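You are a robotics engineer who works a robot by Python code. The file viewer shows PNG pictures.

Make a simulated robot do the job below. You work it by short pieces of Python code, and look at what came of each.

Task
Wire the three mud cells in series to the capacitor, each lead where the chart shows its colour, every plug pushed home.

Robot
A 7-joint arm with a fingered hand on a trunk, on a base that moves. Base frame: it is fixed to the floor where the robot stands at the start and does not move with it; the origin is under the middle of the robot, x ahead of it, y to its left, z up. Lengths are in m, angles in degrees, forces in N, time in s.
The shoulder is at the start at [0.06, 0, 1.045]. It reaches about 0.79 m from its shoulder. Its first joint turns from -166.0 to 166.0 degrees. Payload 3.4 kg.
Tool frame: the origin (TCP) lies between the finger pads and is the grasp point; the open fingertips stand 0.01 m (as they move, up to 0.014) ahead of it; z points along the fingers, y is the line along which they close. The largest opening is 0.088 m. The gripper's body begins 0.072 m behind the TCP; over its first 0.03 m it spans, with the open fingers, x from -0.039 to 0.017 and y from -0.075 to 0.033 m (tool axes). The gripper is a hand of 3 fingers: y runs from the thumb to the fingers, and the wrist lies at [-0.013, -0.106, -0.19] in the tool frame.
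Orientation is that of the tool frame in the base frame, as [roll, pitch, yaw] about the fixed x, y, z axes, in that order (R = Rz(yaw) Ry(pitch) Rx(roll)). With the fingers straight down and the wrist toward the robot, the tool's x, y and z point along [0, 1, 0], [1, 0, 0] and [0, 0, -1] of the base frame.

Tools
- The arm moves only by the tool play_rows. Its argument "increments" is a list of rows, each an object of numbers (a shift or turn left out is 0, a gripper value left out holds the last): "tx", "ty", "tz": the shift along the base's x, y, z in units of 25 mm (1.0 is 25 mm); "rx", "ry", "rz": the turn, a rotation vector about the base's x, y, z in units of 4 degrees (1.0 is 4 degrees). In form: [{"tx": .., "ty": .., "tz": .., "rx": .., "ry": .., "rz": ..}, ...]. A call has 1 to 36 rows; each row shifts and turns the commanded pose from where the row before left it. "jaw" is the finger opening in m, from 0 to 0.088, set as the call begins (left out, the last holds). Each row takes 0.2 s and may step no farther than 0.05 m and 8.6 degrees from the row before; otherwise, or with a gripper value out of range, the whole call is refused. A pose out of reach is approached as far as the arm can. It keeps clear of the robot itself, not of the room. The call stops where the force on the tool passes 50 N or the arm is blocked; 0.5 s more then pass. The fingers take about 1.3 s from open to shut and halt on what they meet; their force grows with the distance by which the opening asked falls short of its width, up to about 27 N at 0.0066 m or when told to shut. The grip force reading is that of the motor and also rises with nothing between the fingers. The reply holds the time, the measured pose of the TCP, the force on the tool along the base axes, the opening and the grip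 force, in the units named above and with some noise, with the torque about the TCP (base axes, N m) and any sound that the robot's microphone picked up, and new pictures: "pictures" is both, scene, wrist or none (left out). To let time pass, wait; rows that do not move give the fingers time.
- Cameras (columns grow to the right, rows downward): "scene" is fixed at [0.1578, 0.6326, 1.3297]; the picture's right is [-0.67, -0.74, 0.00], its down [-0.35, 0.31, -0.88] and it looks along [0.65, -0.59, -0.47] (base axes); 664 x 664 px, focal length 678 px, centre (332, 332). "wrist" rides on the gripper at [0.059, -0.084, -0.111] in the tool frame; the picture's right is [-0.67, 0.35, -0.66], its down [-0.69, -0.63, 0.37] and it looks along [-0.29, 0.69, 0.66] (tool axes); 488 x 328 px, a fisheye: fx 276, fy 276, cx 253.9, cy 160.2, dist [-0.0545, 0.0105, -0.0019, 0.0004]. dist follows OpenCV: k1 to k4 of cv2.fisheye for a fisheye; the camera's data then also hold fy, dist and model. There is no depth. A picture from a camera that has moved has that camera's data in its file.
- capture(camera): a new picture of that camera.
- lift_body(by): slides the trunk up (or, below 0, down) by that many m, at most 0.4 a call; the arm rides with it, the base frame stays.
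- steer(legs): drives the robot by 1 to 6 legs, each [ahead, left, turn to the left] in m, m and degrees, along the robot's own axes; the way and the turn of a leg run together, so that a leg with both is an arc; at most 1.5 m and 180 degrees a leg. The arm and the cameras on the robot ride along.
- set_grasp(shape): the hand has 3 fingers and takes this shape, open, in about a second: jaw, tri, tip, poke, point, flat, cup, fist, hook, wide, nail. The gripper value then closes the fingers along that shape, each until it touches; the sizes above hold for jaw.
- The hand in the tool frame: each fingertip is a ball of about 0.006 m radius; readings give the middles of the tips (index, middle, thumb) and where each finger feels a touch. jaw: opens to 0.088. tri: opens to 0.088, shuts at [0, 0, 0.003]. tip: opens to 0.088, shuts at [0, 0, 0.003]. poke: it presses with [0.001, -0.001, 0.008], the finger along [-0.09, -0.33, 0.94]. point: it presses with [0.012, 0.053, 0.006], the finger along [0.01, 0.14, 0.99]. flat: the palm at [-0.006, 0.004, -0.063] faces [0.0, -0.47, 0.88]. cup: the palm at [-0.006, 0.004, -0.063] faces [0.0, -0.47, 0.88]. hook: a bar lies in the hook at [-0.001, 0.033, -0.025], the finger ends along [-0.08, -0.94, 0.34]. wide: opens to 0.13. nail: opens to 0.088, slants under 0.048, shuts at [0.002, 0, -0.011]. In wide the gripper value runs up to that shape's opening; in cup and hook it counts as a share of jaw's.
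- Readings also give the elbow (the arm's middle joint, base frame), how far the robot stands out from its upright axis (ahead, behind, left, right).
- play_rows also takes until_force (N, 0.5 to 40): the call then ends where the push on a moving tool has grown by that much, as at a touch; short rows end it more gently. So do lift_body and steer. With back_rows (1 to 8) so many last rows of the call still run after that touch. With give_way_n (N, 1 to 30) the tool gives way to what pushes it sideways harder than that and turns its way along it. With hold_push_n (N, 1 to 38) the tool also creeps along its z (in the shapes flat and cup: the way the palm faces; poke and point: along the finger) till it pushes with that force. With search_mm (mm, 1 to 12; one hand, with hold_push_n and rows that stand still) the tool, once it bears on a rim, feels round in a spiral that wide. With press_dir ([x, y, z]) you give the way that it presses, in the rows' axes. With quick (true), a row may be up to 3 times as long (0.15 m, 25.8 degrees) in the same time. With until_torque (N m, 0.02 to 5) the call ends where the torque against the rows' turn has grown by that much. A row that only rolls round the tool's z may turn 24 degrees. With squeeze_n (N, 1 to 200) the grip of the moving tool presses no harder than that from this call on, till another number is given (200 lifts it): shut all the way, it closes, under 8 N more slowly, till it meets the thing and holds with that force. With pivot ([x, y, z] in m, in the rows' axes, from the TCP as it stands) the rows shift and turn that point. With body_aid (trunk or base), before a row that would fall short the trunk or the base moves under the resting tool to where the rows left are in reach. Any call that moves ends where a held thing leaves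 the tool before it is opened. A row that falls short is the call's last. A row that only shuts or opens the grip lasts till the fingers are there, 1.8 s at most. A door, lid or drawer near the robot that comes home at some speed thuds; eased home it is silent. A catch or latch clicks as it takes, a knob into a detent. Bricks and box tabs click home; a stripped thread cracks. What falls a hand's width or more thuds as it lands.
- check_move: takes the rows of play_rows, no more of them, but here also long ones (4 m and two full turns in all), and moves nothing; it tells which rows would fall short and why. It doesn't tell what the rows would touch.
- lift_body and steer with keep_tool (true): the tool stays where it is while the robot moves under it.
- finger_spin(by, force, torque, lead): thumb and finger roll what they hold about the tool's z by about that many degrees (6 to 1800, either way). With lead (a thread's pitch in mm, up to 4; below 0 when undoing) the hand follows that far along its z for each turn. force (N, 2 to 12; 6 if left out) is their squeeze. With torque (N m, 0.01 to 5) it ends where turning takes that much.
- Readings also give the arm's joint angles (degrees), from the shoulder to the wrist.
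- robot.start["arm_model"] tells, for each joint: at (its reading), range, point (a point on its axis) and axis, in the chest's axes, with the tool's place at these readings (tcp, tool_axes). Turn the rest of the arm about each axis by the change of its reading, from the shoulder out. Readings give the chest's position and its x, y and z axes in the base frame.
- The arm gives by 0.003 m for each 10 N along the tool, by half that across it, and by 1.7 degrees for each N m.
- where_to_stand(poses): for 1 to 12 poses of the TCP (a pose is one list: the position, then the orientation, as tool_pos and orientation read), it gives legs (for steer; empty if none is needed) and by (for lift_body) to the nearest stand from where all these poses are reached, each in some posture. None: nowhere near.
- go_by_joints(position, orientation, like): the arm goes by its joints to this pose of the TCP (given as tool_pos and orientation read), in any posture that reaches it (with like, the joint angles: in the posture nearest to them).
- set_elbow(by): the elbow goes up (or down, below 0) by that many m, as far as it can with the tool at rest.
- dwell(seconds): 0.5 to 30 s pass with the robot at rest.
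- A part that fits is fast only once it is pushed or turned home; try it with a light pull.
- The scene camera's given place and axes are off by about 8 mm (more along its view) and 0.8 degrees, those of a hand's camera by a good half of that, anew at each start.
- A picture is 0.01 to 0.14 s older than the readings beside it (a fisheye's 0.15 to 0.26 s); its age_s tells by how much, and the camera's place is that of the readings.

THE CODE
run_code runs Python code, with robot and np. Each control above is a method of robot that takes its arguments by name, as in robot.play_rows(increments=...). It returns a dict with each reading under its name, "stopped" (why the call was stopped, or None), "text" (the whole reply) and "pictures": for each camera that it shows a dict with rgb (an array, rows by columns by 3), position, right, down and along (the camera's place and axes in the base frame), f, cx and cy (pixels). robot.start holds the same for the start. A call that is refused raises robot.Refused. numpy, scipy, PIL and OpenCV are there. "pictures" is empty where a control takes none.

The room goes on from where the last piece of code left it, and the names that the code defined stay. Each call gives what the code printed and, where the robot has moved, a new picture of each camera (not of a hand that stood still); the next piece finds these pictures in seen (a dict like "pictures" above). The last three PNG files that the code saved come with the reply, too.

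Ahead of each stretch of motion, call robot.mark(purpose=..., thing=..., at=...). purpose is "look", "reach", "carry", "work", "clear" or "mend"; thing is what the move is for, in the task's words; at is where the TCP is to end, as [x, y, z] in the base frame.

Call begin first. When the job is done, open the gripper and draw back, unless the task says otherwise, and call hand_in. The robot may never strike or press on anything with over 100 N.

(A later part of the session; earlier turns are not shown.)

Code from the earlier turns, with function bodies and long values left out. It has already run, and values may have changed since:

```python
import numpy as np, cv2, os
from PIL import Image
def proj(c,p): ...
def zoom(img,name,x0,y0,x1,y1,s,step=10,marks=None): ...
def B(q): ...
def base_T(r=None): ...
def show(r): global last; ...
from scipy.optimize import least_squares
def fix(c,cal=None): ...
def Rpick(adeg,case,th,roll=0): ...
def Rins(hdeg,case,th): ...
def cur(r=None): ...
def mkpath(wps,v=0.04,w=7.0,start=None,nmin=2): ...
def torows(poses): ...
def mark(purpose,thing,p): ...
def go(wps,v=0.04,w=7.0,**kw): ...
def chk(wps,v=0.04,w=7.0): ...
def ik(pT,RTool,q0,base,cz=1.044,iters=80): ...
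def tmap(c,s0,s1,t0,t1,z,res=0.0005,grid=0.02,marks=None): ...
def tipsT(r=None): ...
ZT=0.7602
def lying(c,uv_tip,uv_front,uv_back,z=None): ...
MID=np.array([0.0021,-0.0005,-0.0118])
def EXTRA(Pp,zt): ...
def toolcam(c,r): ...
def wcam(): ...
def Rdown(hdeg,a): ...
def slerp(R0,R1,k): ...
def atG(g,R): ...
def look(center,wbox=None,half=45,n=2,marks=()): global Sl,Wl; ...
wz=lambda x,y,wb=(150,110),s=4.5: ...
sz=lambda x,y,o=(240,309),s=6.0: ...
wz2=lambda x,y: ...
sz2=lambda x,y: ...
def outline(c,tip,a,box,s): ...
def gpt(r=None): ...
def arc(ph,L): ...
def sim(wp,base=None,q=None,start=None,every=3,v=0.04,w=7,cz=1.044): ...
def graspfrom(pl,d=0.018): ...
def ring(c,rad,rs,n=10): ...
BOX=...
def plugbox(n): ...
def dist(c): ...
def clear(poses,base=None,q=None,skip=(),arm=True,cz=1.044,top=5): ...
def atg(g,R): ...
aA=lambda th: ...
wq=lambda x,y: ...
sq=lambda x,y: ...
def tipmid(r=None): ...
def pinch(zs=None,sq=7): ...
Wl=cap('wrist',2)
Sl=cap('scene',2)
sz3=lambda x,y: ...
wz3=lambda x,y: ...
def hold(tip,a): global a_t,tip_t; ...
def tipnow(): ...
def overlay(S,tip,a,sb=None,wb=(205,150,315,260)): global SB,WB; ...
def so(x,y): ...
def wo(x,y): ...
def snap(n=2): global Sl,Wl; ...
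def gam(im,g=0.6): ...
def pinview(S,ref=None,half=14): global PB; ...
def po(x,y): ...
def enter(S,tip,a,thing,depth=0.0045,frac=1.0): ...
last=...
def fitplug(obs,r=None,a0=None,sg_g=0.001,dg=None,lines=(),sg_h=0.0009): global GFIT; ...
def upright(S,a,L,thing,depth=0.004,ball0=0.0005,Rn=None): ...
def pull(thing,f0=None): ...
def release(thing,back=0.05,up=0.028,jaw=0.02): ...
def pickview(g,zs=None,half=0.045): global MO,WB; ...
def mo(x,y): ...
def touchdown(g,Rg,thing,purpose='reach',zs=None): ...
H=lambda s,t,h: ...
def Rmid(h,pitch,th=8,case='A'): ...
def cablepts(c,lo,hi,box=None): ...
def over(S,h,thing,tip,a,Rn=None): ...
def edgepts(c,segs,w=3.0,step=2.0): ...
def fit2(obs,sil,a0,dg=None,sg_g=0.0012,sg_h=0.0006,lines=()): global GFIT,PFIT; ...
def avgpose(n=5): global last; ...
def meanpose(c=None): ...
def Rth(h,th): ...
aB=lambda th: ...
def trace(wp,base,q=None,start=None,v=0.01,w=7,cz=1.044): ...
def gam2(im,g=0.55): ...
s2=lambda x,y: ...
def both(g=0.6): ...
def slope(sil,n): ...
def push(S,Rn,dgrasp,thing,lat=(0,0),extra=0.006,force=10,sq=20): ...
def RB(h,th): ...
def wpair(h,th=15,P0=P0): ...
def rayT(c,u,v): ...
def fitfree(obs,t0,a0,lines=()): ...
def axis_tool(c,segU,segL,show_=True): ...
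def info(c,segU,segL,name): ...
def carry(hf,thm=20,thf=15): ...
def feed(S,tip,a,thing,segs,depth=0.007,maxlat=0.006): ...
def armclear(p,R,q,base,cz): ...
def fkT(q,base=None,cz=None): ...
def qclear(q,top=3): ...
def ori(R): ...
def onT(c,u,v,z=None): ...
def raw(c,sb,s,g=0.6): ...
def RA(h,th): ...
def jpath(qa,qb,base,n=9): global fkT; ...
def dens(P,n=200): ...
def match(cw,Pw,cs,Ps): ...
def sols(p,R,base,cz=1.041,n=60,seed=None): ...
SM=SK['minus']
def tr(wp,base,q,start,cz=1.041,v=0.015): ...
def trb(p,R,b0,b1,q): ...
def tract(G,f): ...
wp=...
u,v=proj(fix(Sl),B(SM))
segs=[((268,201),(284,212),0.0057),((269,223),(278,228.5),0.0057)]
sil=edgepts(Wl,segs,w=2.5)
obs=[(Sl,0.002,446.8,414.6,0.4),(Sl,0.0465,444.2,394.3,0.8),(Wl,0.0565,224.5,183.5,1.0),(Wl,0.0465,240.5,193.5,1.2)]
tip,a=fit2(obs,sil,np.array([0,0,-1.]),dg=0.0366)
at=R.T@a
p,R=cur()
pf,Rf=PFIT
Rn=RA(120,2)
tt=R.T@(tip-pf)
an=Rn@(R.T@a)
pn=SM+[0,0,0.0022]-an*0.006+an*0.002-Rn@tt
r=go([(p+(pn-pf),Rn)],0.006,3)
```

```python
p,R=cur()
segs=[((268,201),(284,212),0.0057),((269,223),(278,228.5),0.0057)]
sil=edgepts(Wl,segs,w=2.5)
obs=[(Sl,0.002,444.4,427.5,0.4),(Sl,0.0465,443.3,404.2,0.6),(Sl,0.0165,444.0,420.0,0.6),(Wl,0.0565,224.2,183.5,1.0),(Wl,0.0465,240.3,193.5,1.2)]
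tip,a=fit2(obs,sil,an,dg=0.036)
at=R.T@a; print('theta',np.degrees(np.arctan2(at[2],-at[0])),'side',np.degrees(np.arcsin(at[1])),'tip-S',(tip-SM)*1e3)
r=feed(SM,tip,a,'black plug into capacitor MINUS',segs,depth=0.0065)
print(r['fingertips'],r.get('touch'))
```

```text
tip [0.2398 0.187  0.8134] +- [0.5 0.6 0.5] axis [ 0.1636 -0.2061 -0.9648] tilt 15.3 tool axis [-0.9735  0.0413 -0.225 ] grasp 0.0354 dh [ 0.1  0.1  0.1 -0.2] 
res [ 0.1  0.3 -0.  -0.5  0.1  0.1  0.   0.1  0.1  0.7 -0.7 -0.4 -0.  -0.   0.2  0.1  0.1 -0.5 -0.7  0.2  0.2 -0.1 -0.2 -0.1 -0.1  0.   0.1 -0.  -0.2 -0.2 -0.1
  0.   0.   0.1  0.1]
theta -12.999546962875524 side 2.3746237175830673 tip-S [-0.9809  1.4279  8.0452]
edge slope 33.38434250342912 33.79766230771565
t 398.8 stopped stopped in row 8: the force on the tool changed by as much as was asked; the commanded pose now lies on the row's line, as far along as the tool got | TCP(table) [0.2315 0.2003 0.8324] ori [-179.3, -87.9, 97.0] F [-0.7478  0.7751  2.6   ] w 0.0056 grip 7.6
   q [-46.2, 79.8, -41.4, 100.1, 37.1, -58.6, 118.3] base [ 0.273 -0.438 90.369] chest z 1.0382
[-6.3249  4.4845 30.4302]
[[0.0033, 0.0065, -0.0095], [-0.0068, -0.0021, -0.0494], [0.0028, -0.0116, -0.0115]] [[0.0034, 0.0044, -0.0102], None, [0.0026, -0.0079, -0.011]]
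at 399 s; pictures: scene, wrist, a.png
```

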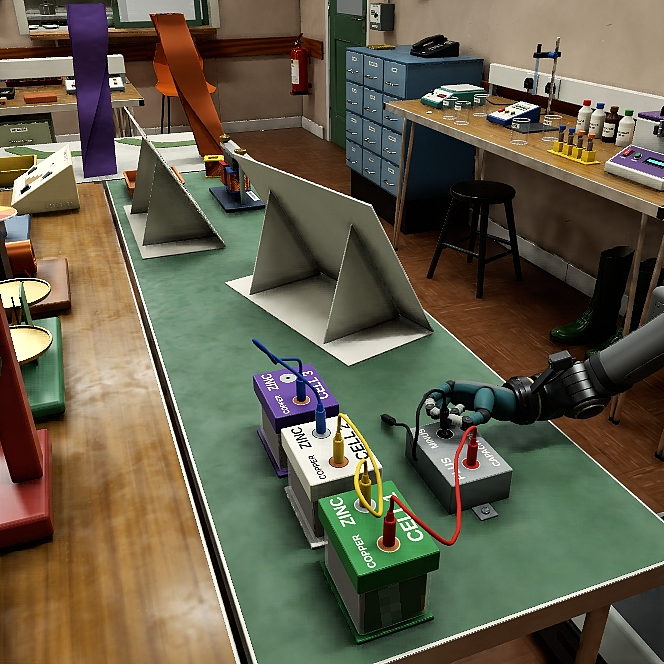

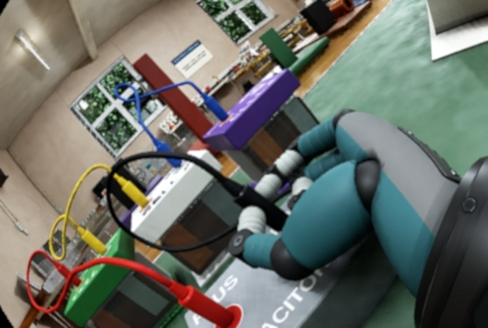

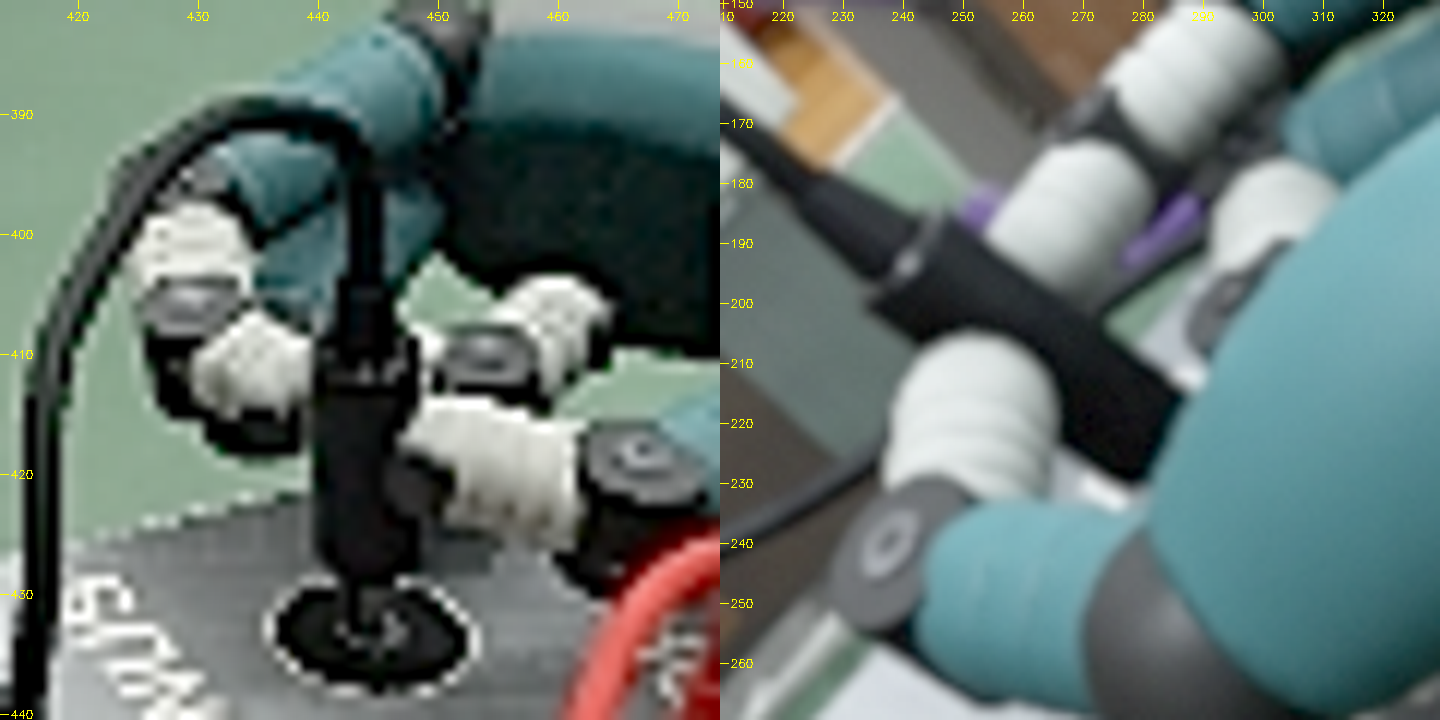

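```python
gt=tipmid(); Rn=RA(120,30)
clear([atg(SM+[0,0,0.019],Rn),atg(SM+[0,0,0.013],Rn)],cz=1.04)
d=(SM-gpt())[:2]; print(d*1e3)
r=push(SM,Rn,0.0189,'black plug into capacitor MINUS',lat=d+np.array([-0.0007,0.0]),extra=0.007,force=12,sq=17)
snap(2); both(0.5)
```

```text
clear: [(('fing', 'cap'), 2, 1), (('thumb', 'cap'), 3, 1), (('palm', 'cap'), 16, 1), (('thumb', 'rloop'), 23, 0), (('thumb', 'p_plus'), 25, 0)] ik err 0.0001 q [-49.  70. -48. 106.  15. -34. 115.]
[ 6.3249 -4.4845]
t 401.9 stopped stopped in row 11: the force on the tool changed by as much as was asked; the commanded pose now lies on the row's line, as far along as the tool got | TCP(table) [0.2387 0.194  0.816 ] ori [179.9, -59.9, 97.7] F [-2.0408 -0.2916  2.7   ] w 0.0056 grip 16.9
   q [-49.5, 68.3, -47.0, 106.2, 16.3, -33.1, 111.9] base [ 0.273 -0.438 90.369] chest z 1.0385
  g-S [-0.2  1.2 19.9] [[0.0052, 0.007, -0.0098], [-0.0068, -0.0021, -0.0494], [0.0036, -0.0109, -0.012]] [[0.0017, 0.0027, -0.0097], None, [0.0027, -0.0082, -0.0105]] []
at 402 s; pictures: scene, wrist, a.png
```

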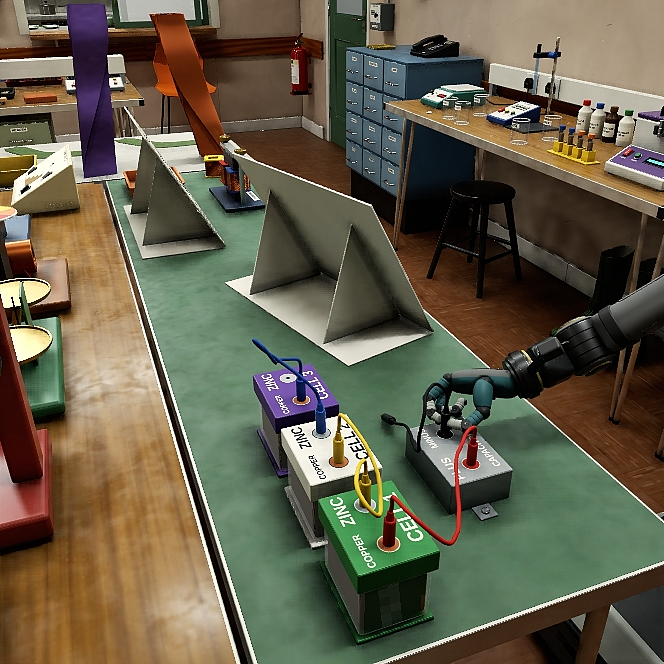

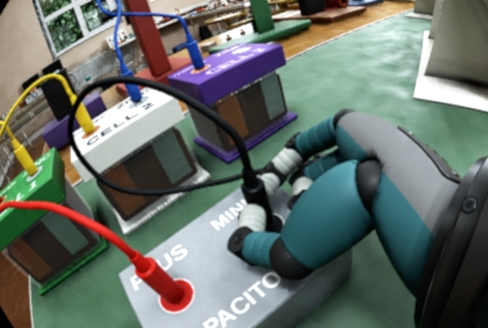

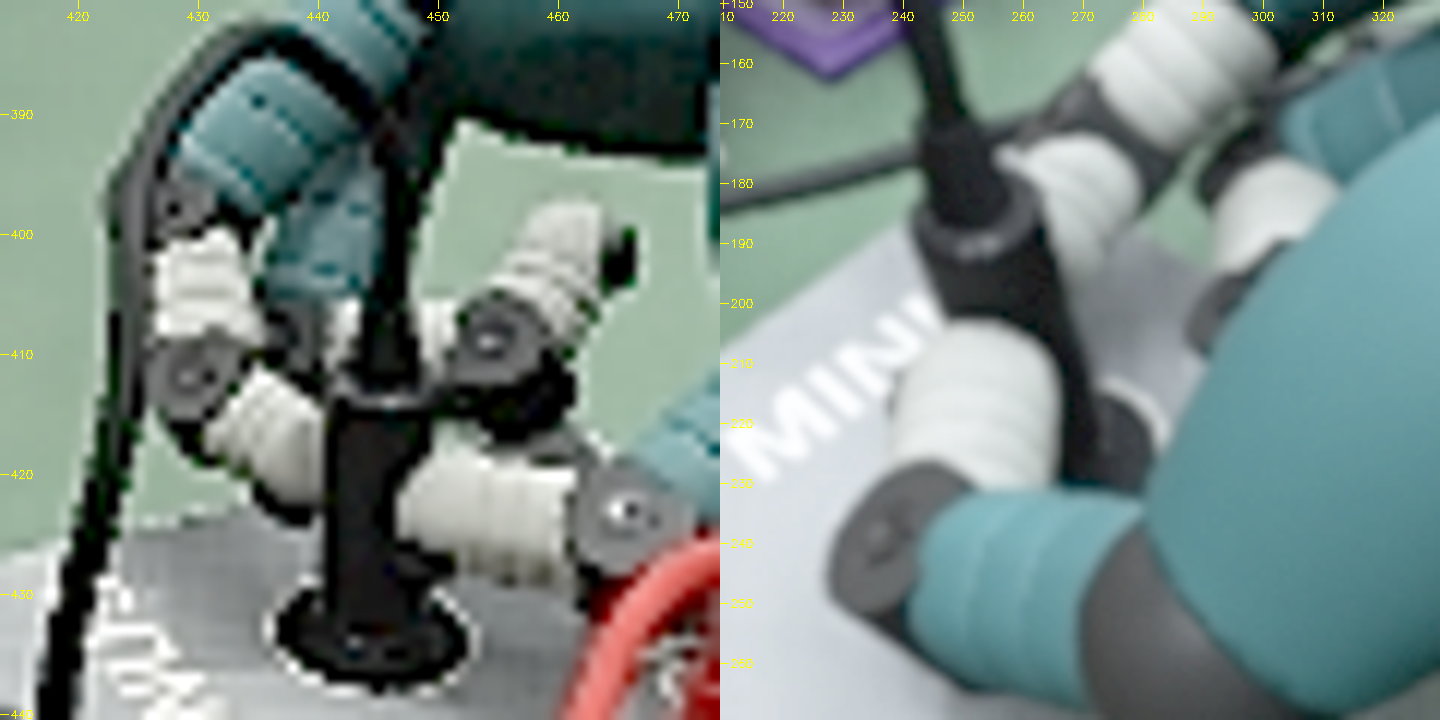

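```python
print([np.round(proj(fix(Sl),B(SM+[0,0,h])),1) for h in (0.030,0.033,0.036)])
p,R=cur()
sh=np.array([-0.0013,-0.0001,0])
poses=[(p,R),(p+sh*0.6+[0,0,-0.0005],R)]+[(p+sh+[0,0,-k],R) for k in (0.002,0.004,0.006,0.008,0.010)]
mark('work','black plug into capacitor MINUS',p+sh+[0,0,-0.004])
r=robot.play_rows(increments=torows(poses),until_force=12,squeeze_n=17); show(r)
print('g-S',((gpt()-SM)*1e3).round(1),r['fingertips'],r.get('touch'),[l for l in r['text'].split('\n') if l.startswith('heard')])
snap(2); both(0.5)
```

```text
[array([446.4, 413.7]), array([446.6, 411.8]), array([446.7, 409.8])]
t 404.0 stopped stopped in row 6: the force on the tool changed by as much as was asked; the commanded pose now lies on the row's line, as far along as the tool got | TCP(table) [0.2359 0.1951 0.8128] ori [179.2, -60.5, 98.3] F [-3.4197  0.4423  5.1   ] w 0.0065 grip 16.5
   q [-49.3, 69.1, -46.7, 105.7, 17.5, -33.6, 111.4] base [ 0.273 -0.438 90.369] chest z 1.0385
g-S [-2.7  1.4 16.3] [[0.0035, 0.0075, -0.0105], [-0.0068, -0.0021, -0.0494], [0.0041, -0.0117, -0.0124]] [[0.0011, 0.0034, -0.0078], None, [0.0032, -0.0079, -0.0102]] ['heard: snap']
at 404 s; pictures: scene, wrist, a.png
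```

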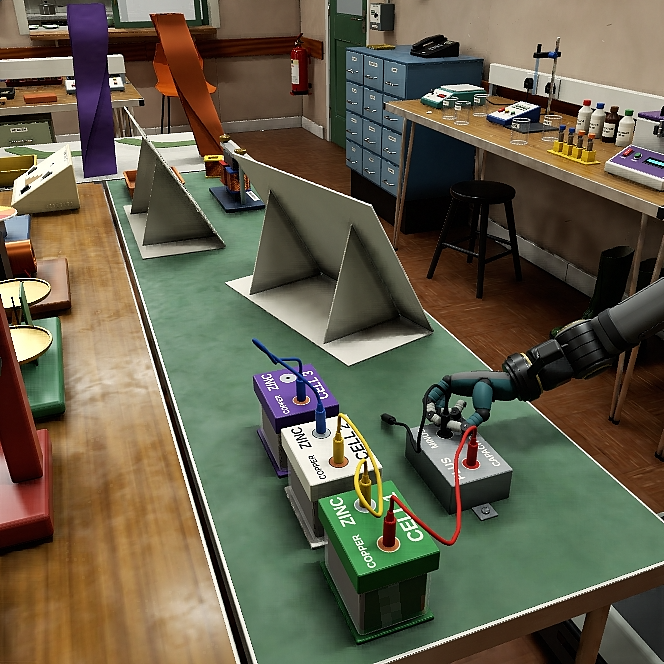

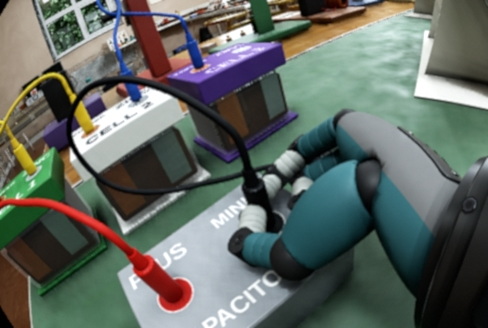

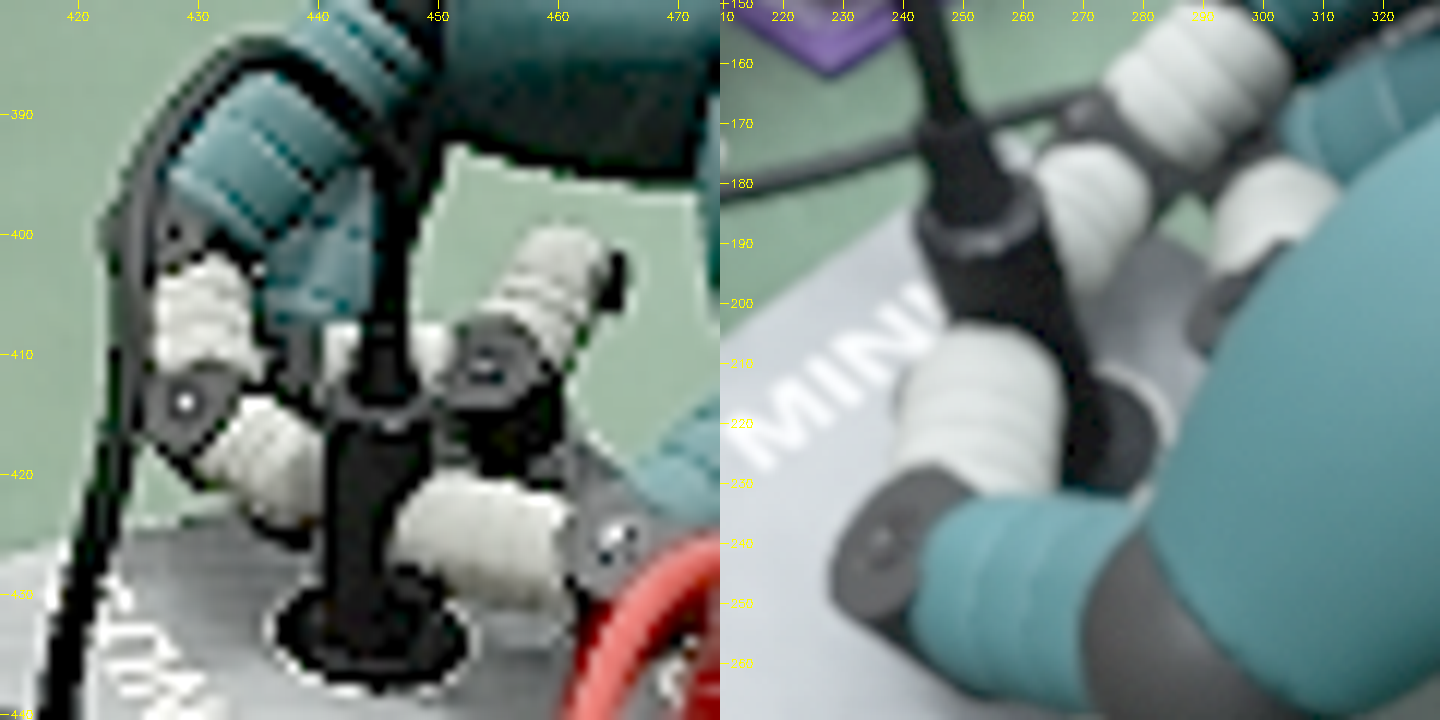

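```python
r=pull('black plug in capacitor MINUS',5.0); plugbox('minus')
snap(2); both(0.5)
A=zoom(gam2(Sl['rgb'],0.6),None,360,370,480,490,7,10); Bq=zoom(gam2(Wl['rgb'],0.6),None,60,40,400,260,840/220,20)
Image.fromarray(np.hstack([A,Bq[:840]])).save('b.png')
```

```text
t 405.3 stopped None | TCP(table) [0.2368 0.1942 0.814 ] ori [179.7, -59.9, 97.9] F [-2.7612  2.0064 -0.4   ] w 0.0059 grip 16.7
   q [-49.2, 68.3, -46.6, 106.1, 16.7, -33.2, 111.3] base [ 0.273 -0.438 90.369] chest z 1.0386
  pull mean F [-2.6659  1.9049 -1.26  ] []
at 405 s; pictures: scene, wrist, a.png
```

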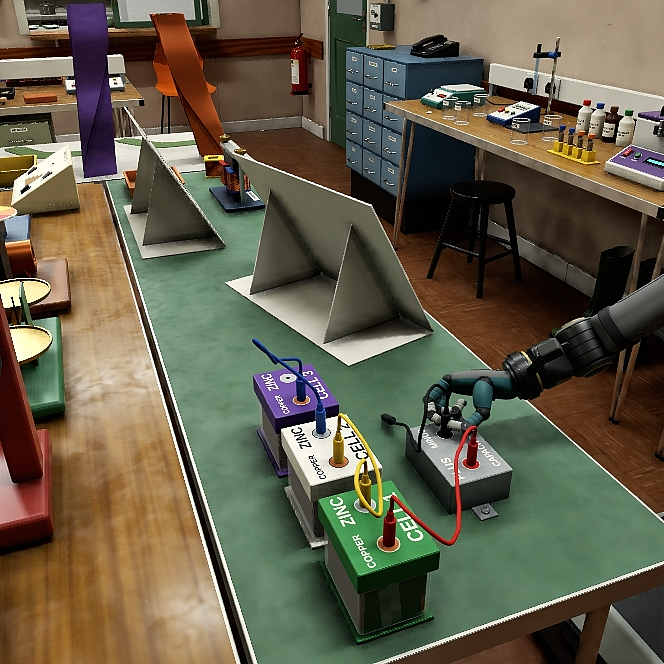

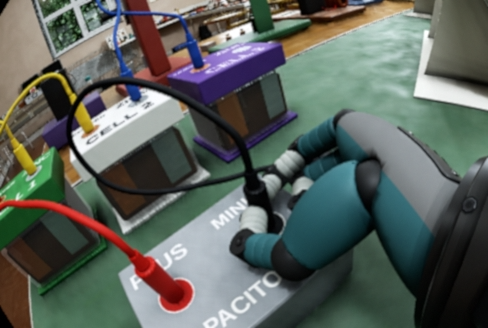

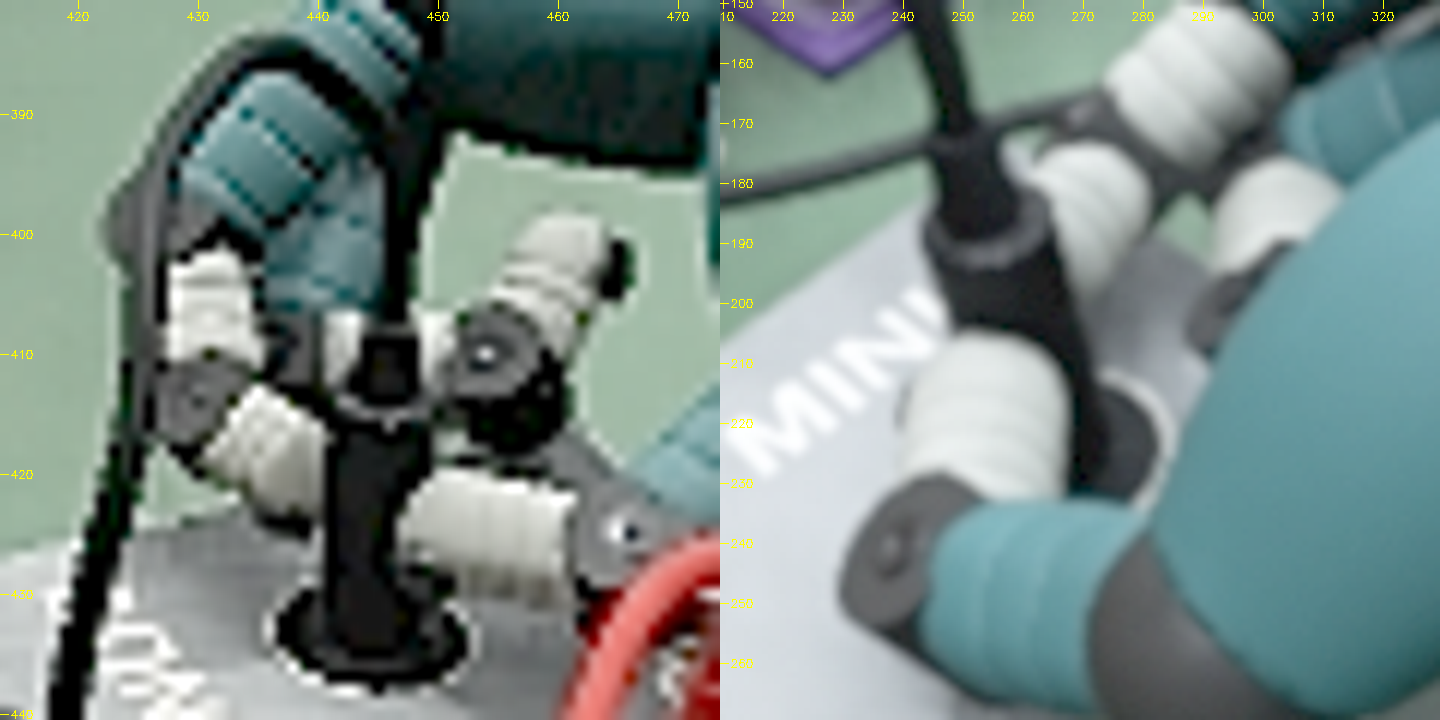

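```python
A=zoom(gam2(Sl['rgb'],0.5),None,365,395,445,475,10,10)
Image.fromarray(A).save('a.png')
Image.fromarray(zoom(gam2(Wl['rgb'],0.6),None,60,60,360,260,4,20)).save('c.png')
for z in (0.7665,0.775,0.785,0.795): print(z,onT(Sl,386,417,z).round(3),onT(Sl,392,421,z).round(3))
```

```text
0.7665 [0.35  0.216 0.766] [0.338 0.213 0.766]
0.775 [0.339 0.222 0.775] [0.327 0.218 0.775]
0.785 [0.326 0.228 0.785] [0.315 0.224 0.785]
0.795 [0.313 0.234 0.795] [0.302 0.231 0.795]
at 405 s; pictures: a.png, c.png
```

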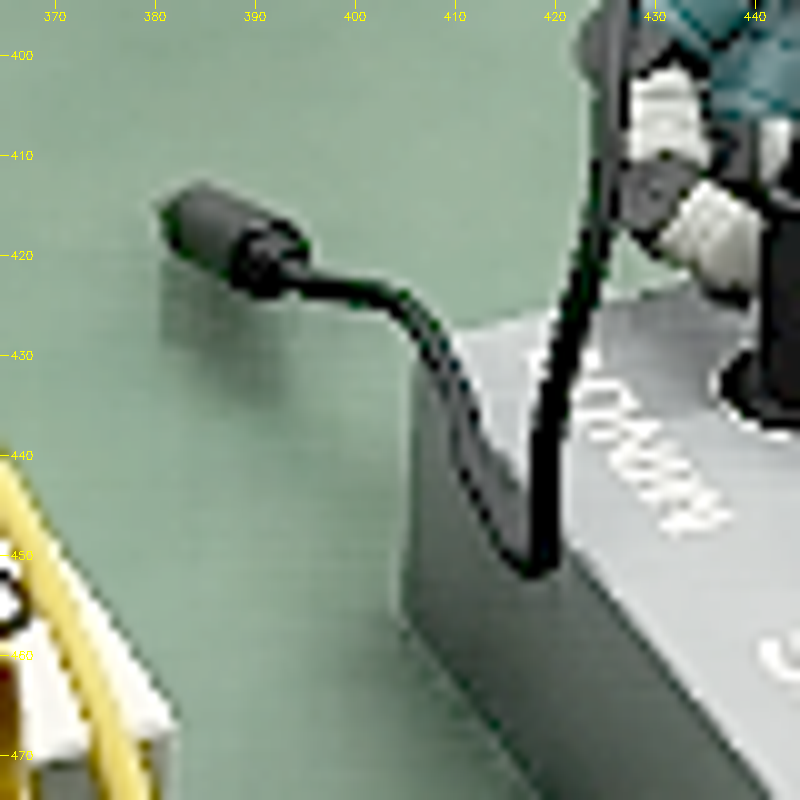

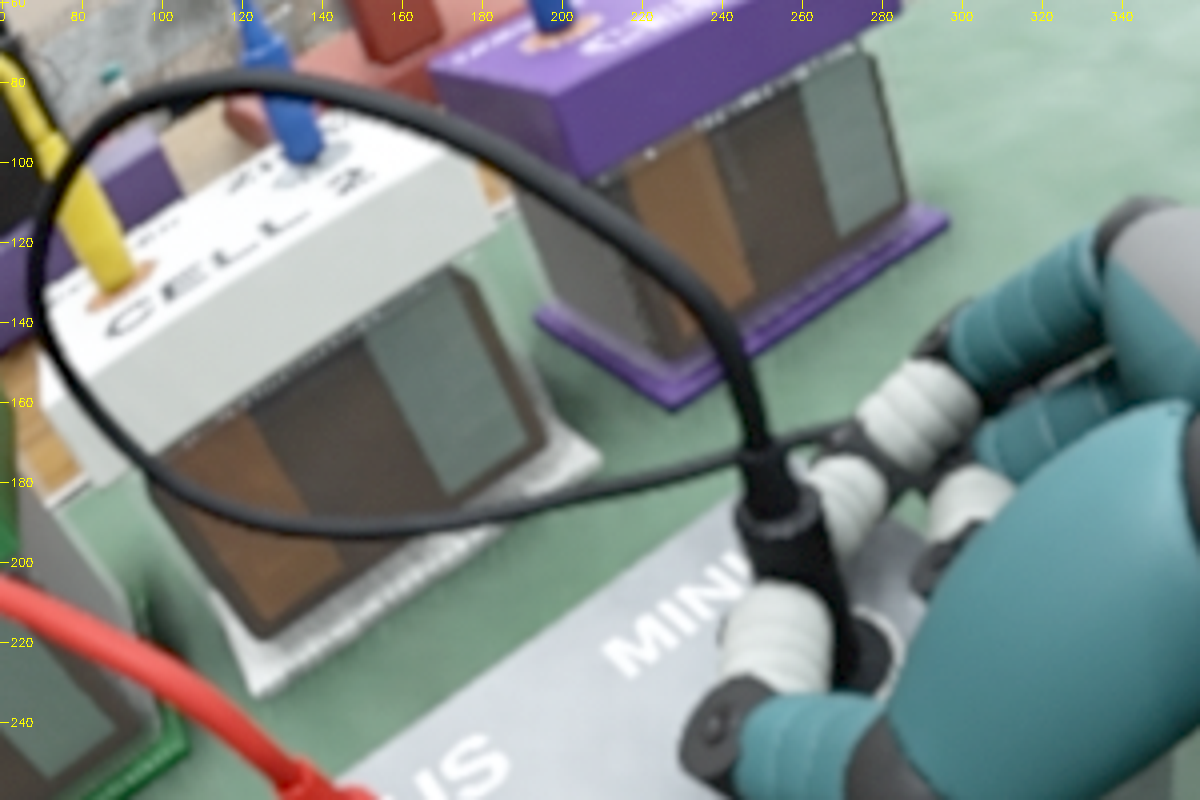

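```python
p,R=cur(); gt=MID.copy(); bn=base_T()
BOX['kloop']=(np.array([0.18,0.18,0.84]),np.array([0.245,0.27,0.895]))
zt=R[:,2]; g0=p+R@gt
R2=Rpick(-3,'A',0,2)
g2=np.array([0.326,0.205,0.845])
wp=[atg(g0-zt*0.028+[0.003,0,0.004],R),atg(g0-zt*0.04+[0.04,-0.0,0.03],slerp(R,R2,0.3)),atg([0.322,0.185,0.865],slerp(R,R2,0.8)),atg(g2,R2)]
print(tr(wp,bn,last['joint angles'],(p,R)))
P_=mkpath(wp,0.02,7); print(len(P_)); clear(P_[3:],cz=1.04,top=8)
print(robot.check_move(increments=torows(P_))['text'])
```

```text
(array([-28.6425,  64.0541, -56.564 ,  82.8895, -86.047 , -36.5281, 119.8511]), np.float64(0.00012049491097334895), np.float64(30.09763579937588), np.float64(7.277300039193278), np.float64(233.1556660093322))
17
clear: [(('thumb', 'p_minus'), 28, 0), (('thumb', 'kloop'), 28, 0), (('thumb', 'cap'), 28, 0), (('fing', 'cap'), 29, 0), (('fing', 'p_minus'), 30, 0), (('fing', 'kloop'), 32, 0), (('thumb', 'rloop'), 46, 0), (('palm', 'cap'), 49, 0)] ik err 0.0001 q [-28.  64. -56.  83. -87. -36. 120.]
every row is in reach
fingertips at the last pose, as now bent (base frame): [[0.679, 0.03, 0.845], [0.684, 0.017, 0.883], [0.672, 0.013, 0.846]]
at 405 s; pictures: scene, wrist
```

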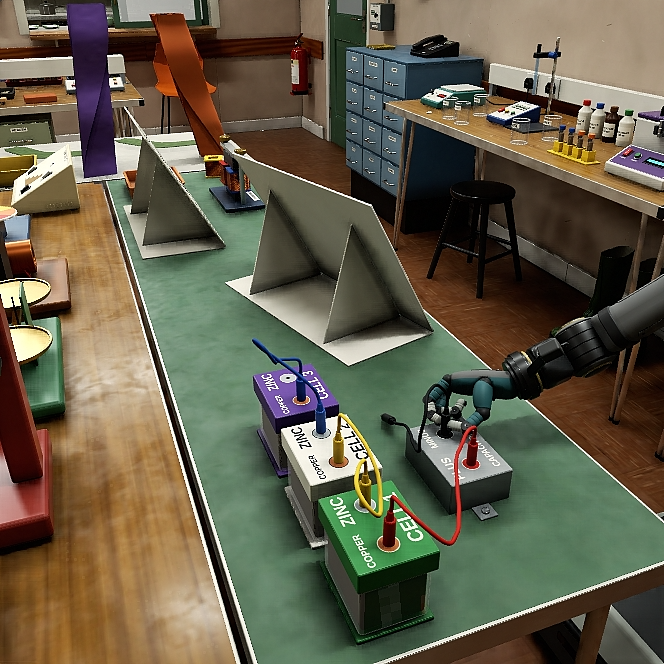

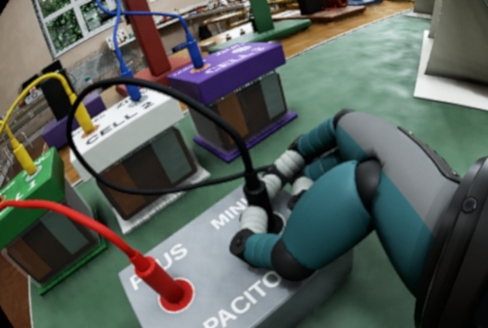

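```python
mark('clear','black plug in capacitor MINUS',wp[0][0])
r=robot.play_rows(increments=[{},{},{}],jaw=0.024,squeeze_n=200); show(r); print(r.get('touch'))
mark('reach','black lead, second plug',wp[-1][0])
r=go(wp,0.02,7)
snap(2); pickview(np.array([0.328,0.222,0.78]),zs=0.775,half=0.06)
Image.fromarray(zoom(gam2(Sl['rgb'],0.5),None,365,375,465,475,8,10)).save('b.png')
```

```text
t 406.9 stopped None | TCP(table) [0.2364 0.1946 0.815 ] ori [-179.9, -60.1, 97.5] F [0.4767 0.9501 0.5   ] w 0.025 grip 0.0
   q [-49.2, 68.0, -46.6, 106.4, 16.5, -33.3, 111.4] base [ 0.273 -0.438 90.369] chest z 1.0386
None
t 410.5 stopped None | TCP(table) [0.3287 0.2056 0.8334] ori [178.2, -0.1, 154.8] F [ 0.0377 -0.0926 -0.1   ] w 0.0242 grip 0.0
   q [-29.4, 63.5, -56.0, 83.1, -87.3, -35.9, 121.0] base [ 0.273 -0.438 90.369] chest z 1.0411
   rows 16 err mm [-0.5  0.2 -0.2] deg 0.23
map origin 0.268 0.28200000000000003 res 0.00016666666666666666 wrist box (147, 150, 267, 270)
at 411 s; pictures: scene, wrist, a.png, b.png
```

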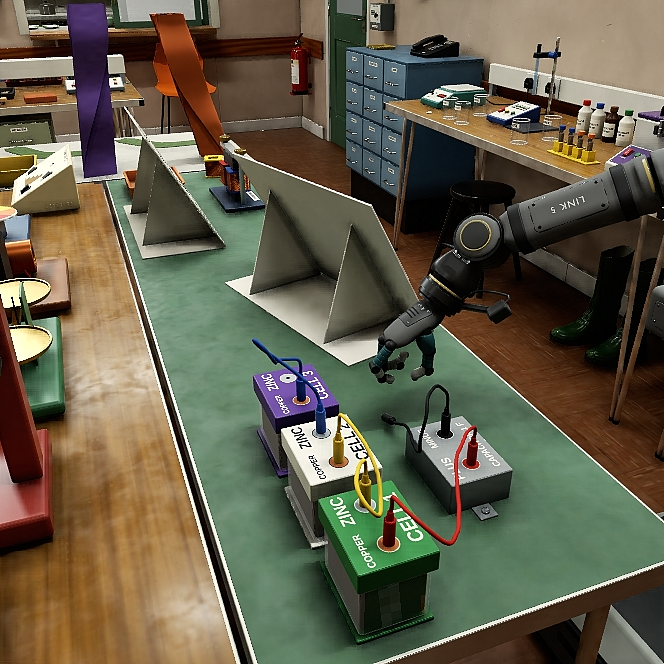

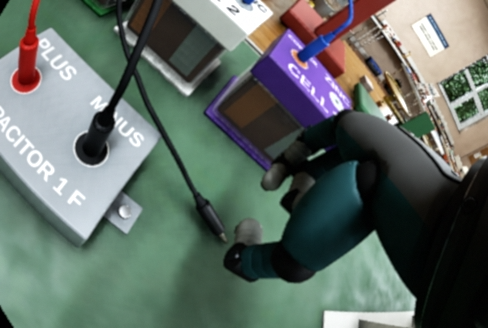

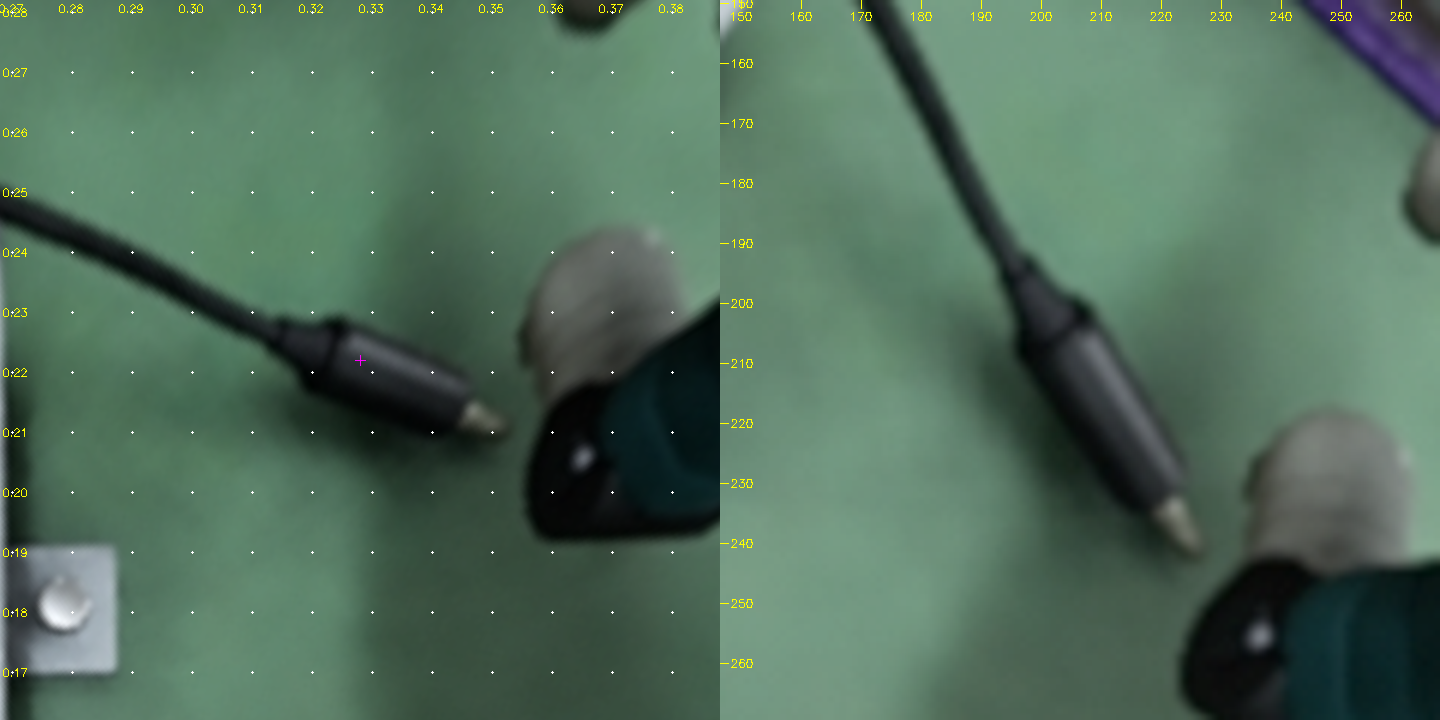

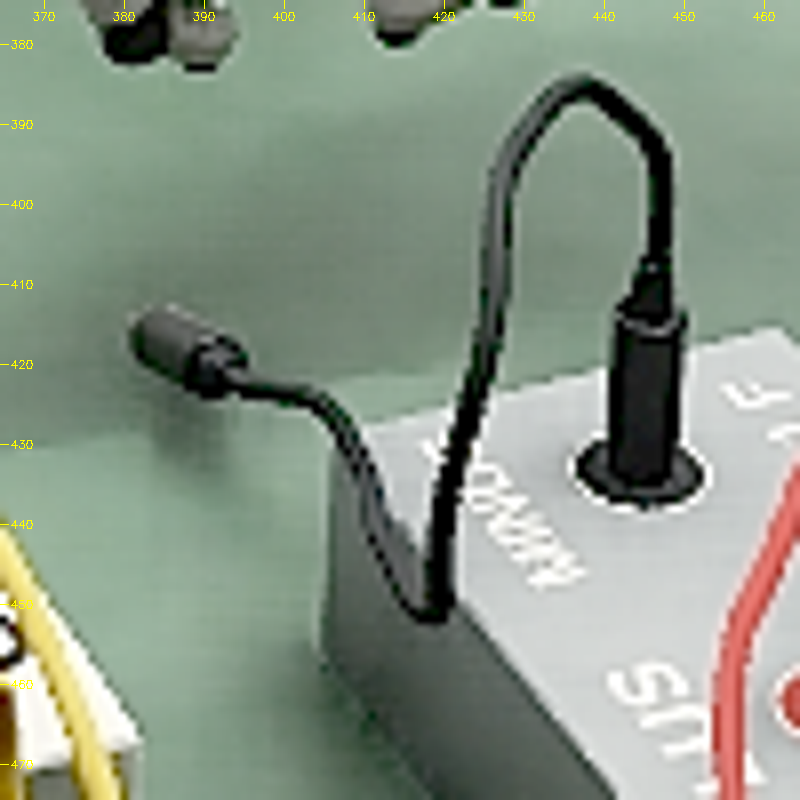

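```python
def fitfree(obs,sil,t0,a0,onz=None,sz=0.0005):
    wc=fix(Wl); sc=fix(Sl)
    C=lambda c: wc if c.get('model')=='fisheye' else sc
    rays=[(*rayT(C(c),u,v),rad,c.get('model')=='fisheye') for c,u,v,rad in sil]
    def res(x):
        tip=x[:3]; a=x[3:6]/np.linalg.norm(x[3:6]); dh=x[6:9]
        rr=[(proj(C(c),B(tip-a*l-dh*(c.get('model')=='fisheye')))-[u,v])/sg for c,l,u,v,sg in obs]+[[(np.linalg.norm(x[3:6])-1)*100],dh/0.0008,[x[9]/0.0003]]
        if onz is not None: rr.append([((tip-a*0.002)[2]-0.002-onz)/sz])
        for o,dv,rad,w in rays:
            n=np.cross(dv,a); n/=np.linalg.norm(n); rr.append([(abs((o+dh*w-tip)@n)-rad-x[9]*w)/0.0003])
        return np.concatenate(rr)
    s=least_squares(res,np.r_[t0,a0,0,0,0,0],x_scale=[.001]*3+[.03]*3+[.001]*4)
    tip=s.x[:3]; a=s.x[3:6]/np.linalg.norm(s.x[3:6]); Cv=np.linalg.inv(s.jac.T@s.jac)
    print('tip',tip,'+-',(np.sqrt(np.diag(Cv))[:3]*1e3).round(1),'axis',a,'slope',np.degrees(np.arcsin(-a[2])).round(1),'ad',np.degrees(np.arctan2(a[1],a[0])).round(1),'dh',(s.x[6:]*1e3).round(1),'\nres',s.fun.round(1))
    return tip,a,s.x[6:9]
sil=edgepts(Wl,[((209.5,203),(222,223),0.0057),((198.5,212),(212,231),0.0057)],w=2.5)
obs=[(Wl,0.002,224.3,239.5,0.7),(Wl,0.0565,196,195,0.8),(Wl,0.0465,202,204.5,1.0),(Sl,0.0465,391,420.3,0.5),(Sl,0.0165,385,416.6,0.5),(Sl,0.0565,393,421.8,0.7)]
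tipF,aF,dhF=fitfree(obs,sil,[0.36,0.215,0.763],[0.85,-0.2,-0.45])
tipF,aF,dhF=fitfree(obs,sil,[0.36,0.215,0.763],[0.85,-0.2,-0.45],ZT)
```

```text
tip [0.3628 0.22   0.7611] +- [0.8 0.7 0.8] axis [ 0.8975 -0.0415 -0.439 ] slope 26.0 ad -2.6 dh [ 0.1 -0.4  0.3 -0.8] 
res [-0.   2.1 -0.9 -0.6 -0.8 -0.2  0.9 -0.2 -2.3  1.4  1.5 -0.9  0.   0.2 -0.4  0.4 -2.5  3.4 -0.7 -0.8 -0.8 -0.7 -0.6 -0.5 -0.3 -0.2 -0.2 -0.1 -0.1  0.3  0.8
  0.5  0.3 -0.1 -0.5  0.1  0.1 -0.8 -0.8 -0.1 -0.6]
tip [0.3625 0.2201 0.7617] +- [0.8 0.7 0.4] axis [ 0.8993 -0.0443 -0.4352] slope 25.8 ad -2.8 dh [-0.1 -0.1  0.5 -0.8] 
res [ 0.1  2.2 -1.1 -0.9 -0.9 -0.3  0.9 -0.4 -2.2  1.   1.5 -0.9 -0.  -0.1 -0.1  0.6 -2.5 -0.4  3.5 -0.7 -0.8 -0.8 -0.7 -0.6 -0.5 -0.3 -0.3 -0.3 -0.1 -0.2  0.3
  0.8  0.5  0.3 -0.1 -0.5  0.1  0.1 -0.8 -0.8 -0.1 -0.6]
at 411 s; pictures: none, as the robot has not moved
```

```python
gF=tipF-aF*0.0352-dhF; print(gF)
gt=np.array([0.0025,-0.001,-0.0112]); p,R=cur()
wp=[atg(gF+[0,0,0.022],R2),atg(gF+[0,0,-0.0003],R2)]
clear(mkpath(wp,0.02,7),cz=1.041)
mark('reach','black lead, second plug',wp[-1][0])
r=go(wp,0.014,7); print(r['fingertips'],r.get('touch'),tipsT())
snap(2); WB=(200,140,320,260); u,v=proj(fix(Sl),B(gF)); SB=(int(u)-30,int(v)-36,int(u)+30,int(v)+24); both(0.5)
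```

```text
[0.3309 0.2217 0.7765]
clear: [(('cam', 'kloop'), 33, 5), (('fing', 'c3'), 39, 4), (('cam', 'p_minus'), 42, 6), (('thumb', 'cap'), 47, 6), (('palm', 'cap'), 48, 6)] ik err 0.0001 q [-22.  74. -50.  73. -80. -32. 117.]
t 412.8 stopped None | TCP(table) [0.3357 0.2216 0.7651] ori [178.1, -0.1, 154.7] F [-1.0015 -0.1921  0.1   ] w 0.0242 grip 0.0
   q [-22.9, 73.1, -50.0, 73.8, -81.2, -31.6, 117.7] base [ 0.273 -0.438 90.369] chest z 1.0411
   rows 8 err mm [-2.2  1.3 -0.1] deg 0.19
[[0.0016, 0.0191, -0.0104], [-0.0085, -0.0029, -0.0396], [0.0026, -0.0192, -0.011]] None [[0.3352 0.2404 0.7761]
 [0.344  0.217  0.8046]
 [0.3321 0.2022 0.7755]]
at 413 s; pictures: scene, wrist, a.png
```

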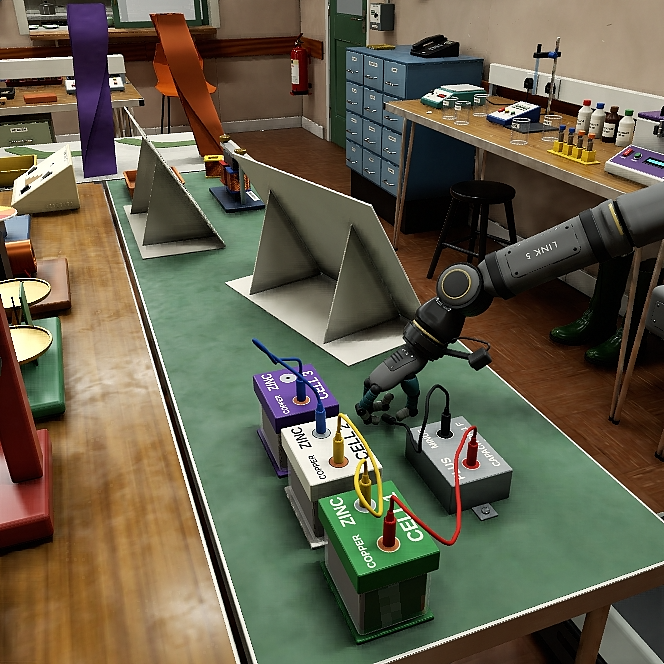

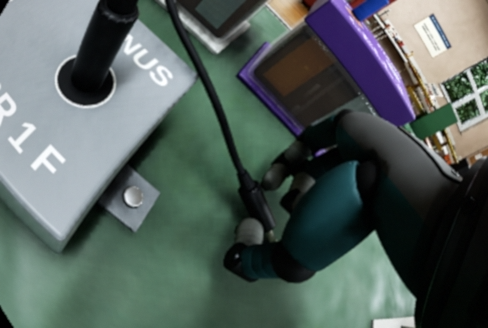

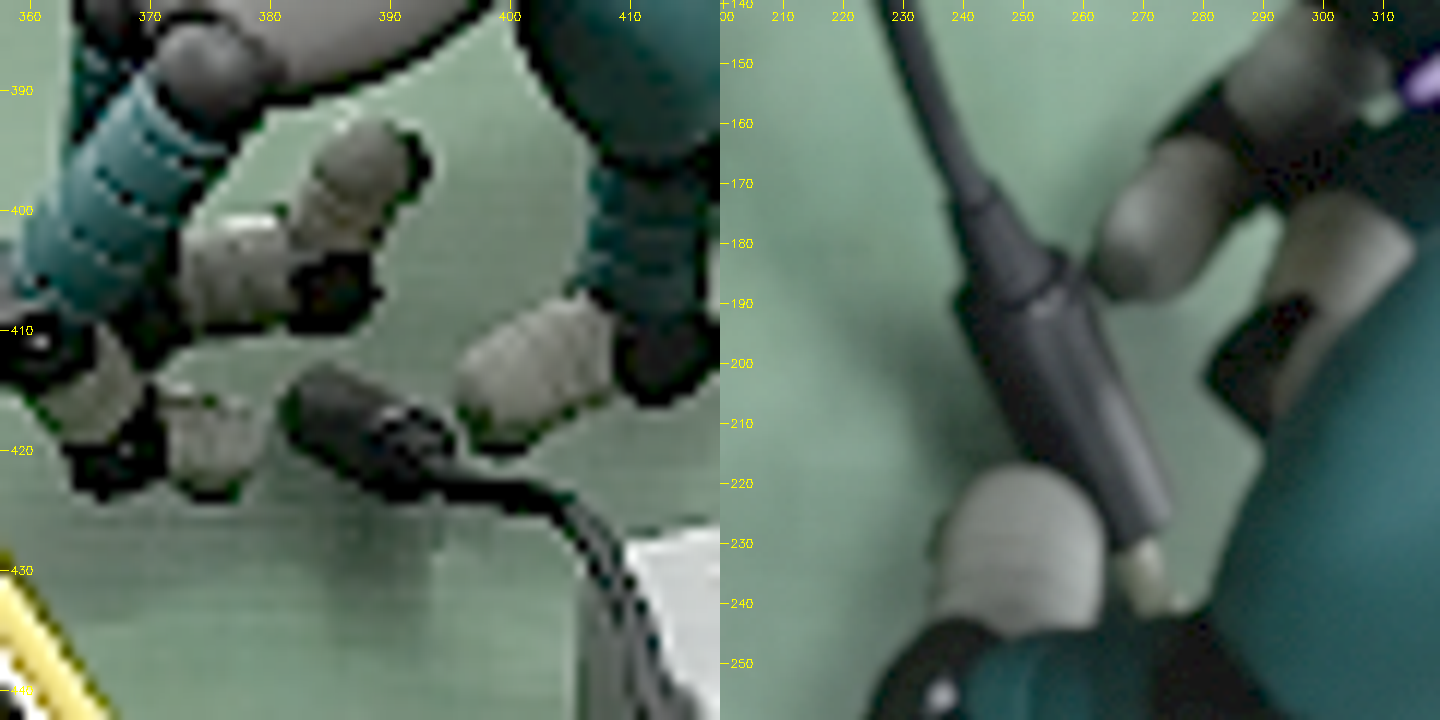

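```python
sil=edgepts(Wl,[((261.5,190),(273,217),0.0057),((240.5,195),(249,211),0.0057)],w=2.5)
obs=[(Wl,0.002,271,239.5,1.0),(Wl,0.0565,241.8,173,0.8),(Wl,0.0465,248.5,186.5,1.0),(Sl,0.0465,391,420.3,0.5),(Sl,0.0165,385,416.6,0.5),(Sl,0.0565,393,421.8,0.7)]
tipF2,aF2,dh2=fitfree(obs,sil,tipF,aF,ZT)
p,R=meanpose(); 
for nm,x in (('open mid',tipmid()),('closed',gt)):
    e=p+dh2+R@x-tipF2; d=-e@aF2; print(nm,'along',d,'off axis (tool)',(R.T@(e+aF2*d)*1e3).round(1))
tt=np.array([p+dh2+R@np.array(x) for x in last['fingertips']])
mk=[proj(fix(Sl),B(x)) for x in tt]+[proj(fix(Sl),B(tipF2-aF2*l)) for l in (0.0165,0.035,0.0465)]
mw=[proj(fix(Wl),B(x-dh2)) for x in tt]+[proj(fix(Wl),B(tipF2-aF2*l-dh2)) for l in (0.0165,0.035,0.0465)]
A=zoom(gam2(Sl['rgb'],0.5),None,*SB,12,10,mk); Bq=zoom(gam2(Wl['rgb'],0.5),None,*WB,6,10,mw); Image.fromarray(np.hstack([A,Bq])).save('a.png')
```

```text
tip [0.3614 0.219  0.7612] +- [0.7 0.7 0.4] axis [ 0.8883 -0.0709 -0.4537] slope 27.0 ad -4.6 dh [ 0.8  0.9  2.1 -0.2] 
res [-0.2  2.3  0.7 -2.1  0.1  0.6  1.1 -0.3 -0.8  1.8  1.4 -1.   0.   1.   1.2  2.6 -0.6 -1.3  3.5  0.3  0.6  0.6  0.7  0.8  1.  -2.2 -1.7 -1.5 -1.3 -0.6 -0.4
 -0.3 -0.1  0.4  0.7  0.5  0.2  0.1  0.2 -0.1 -1.1 -0.5 -0.4]
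open mid along 0.03198288695590174 off axis (tool) [-0.9  1.6 -1.7]
closed along 0.03252992547610932 off axis (tool) [-1.   0.6 -2. ]
at 413 s; pictures: a.png
```

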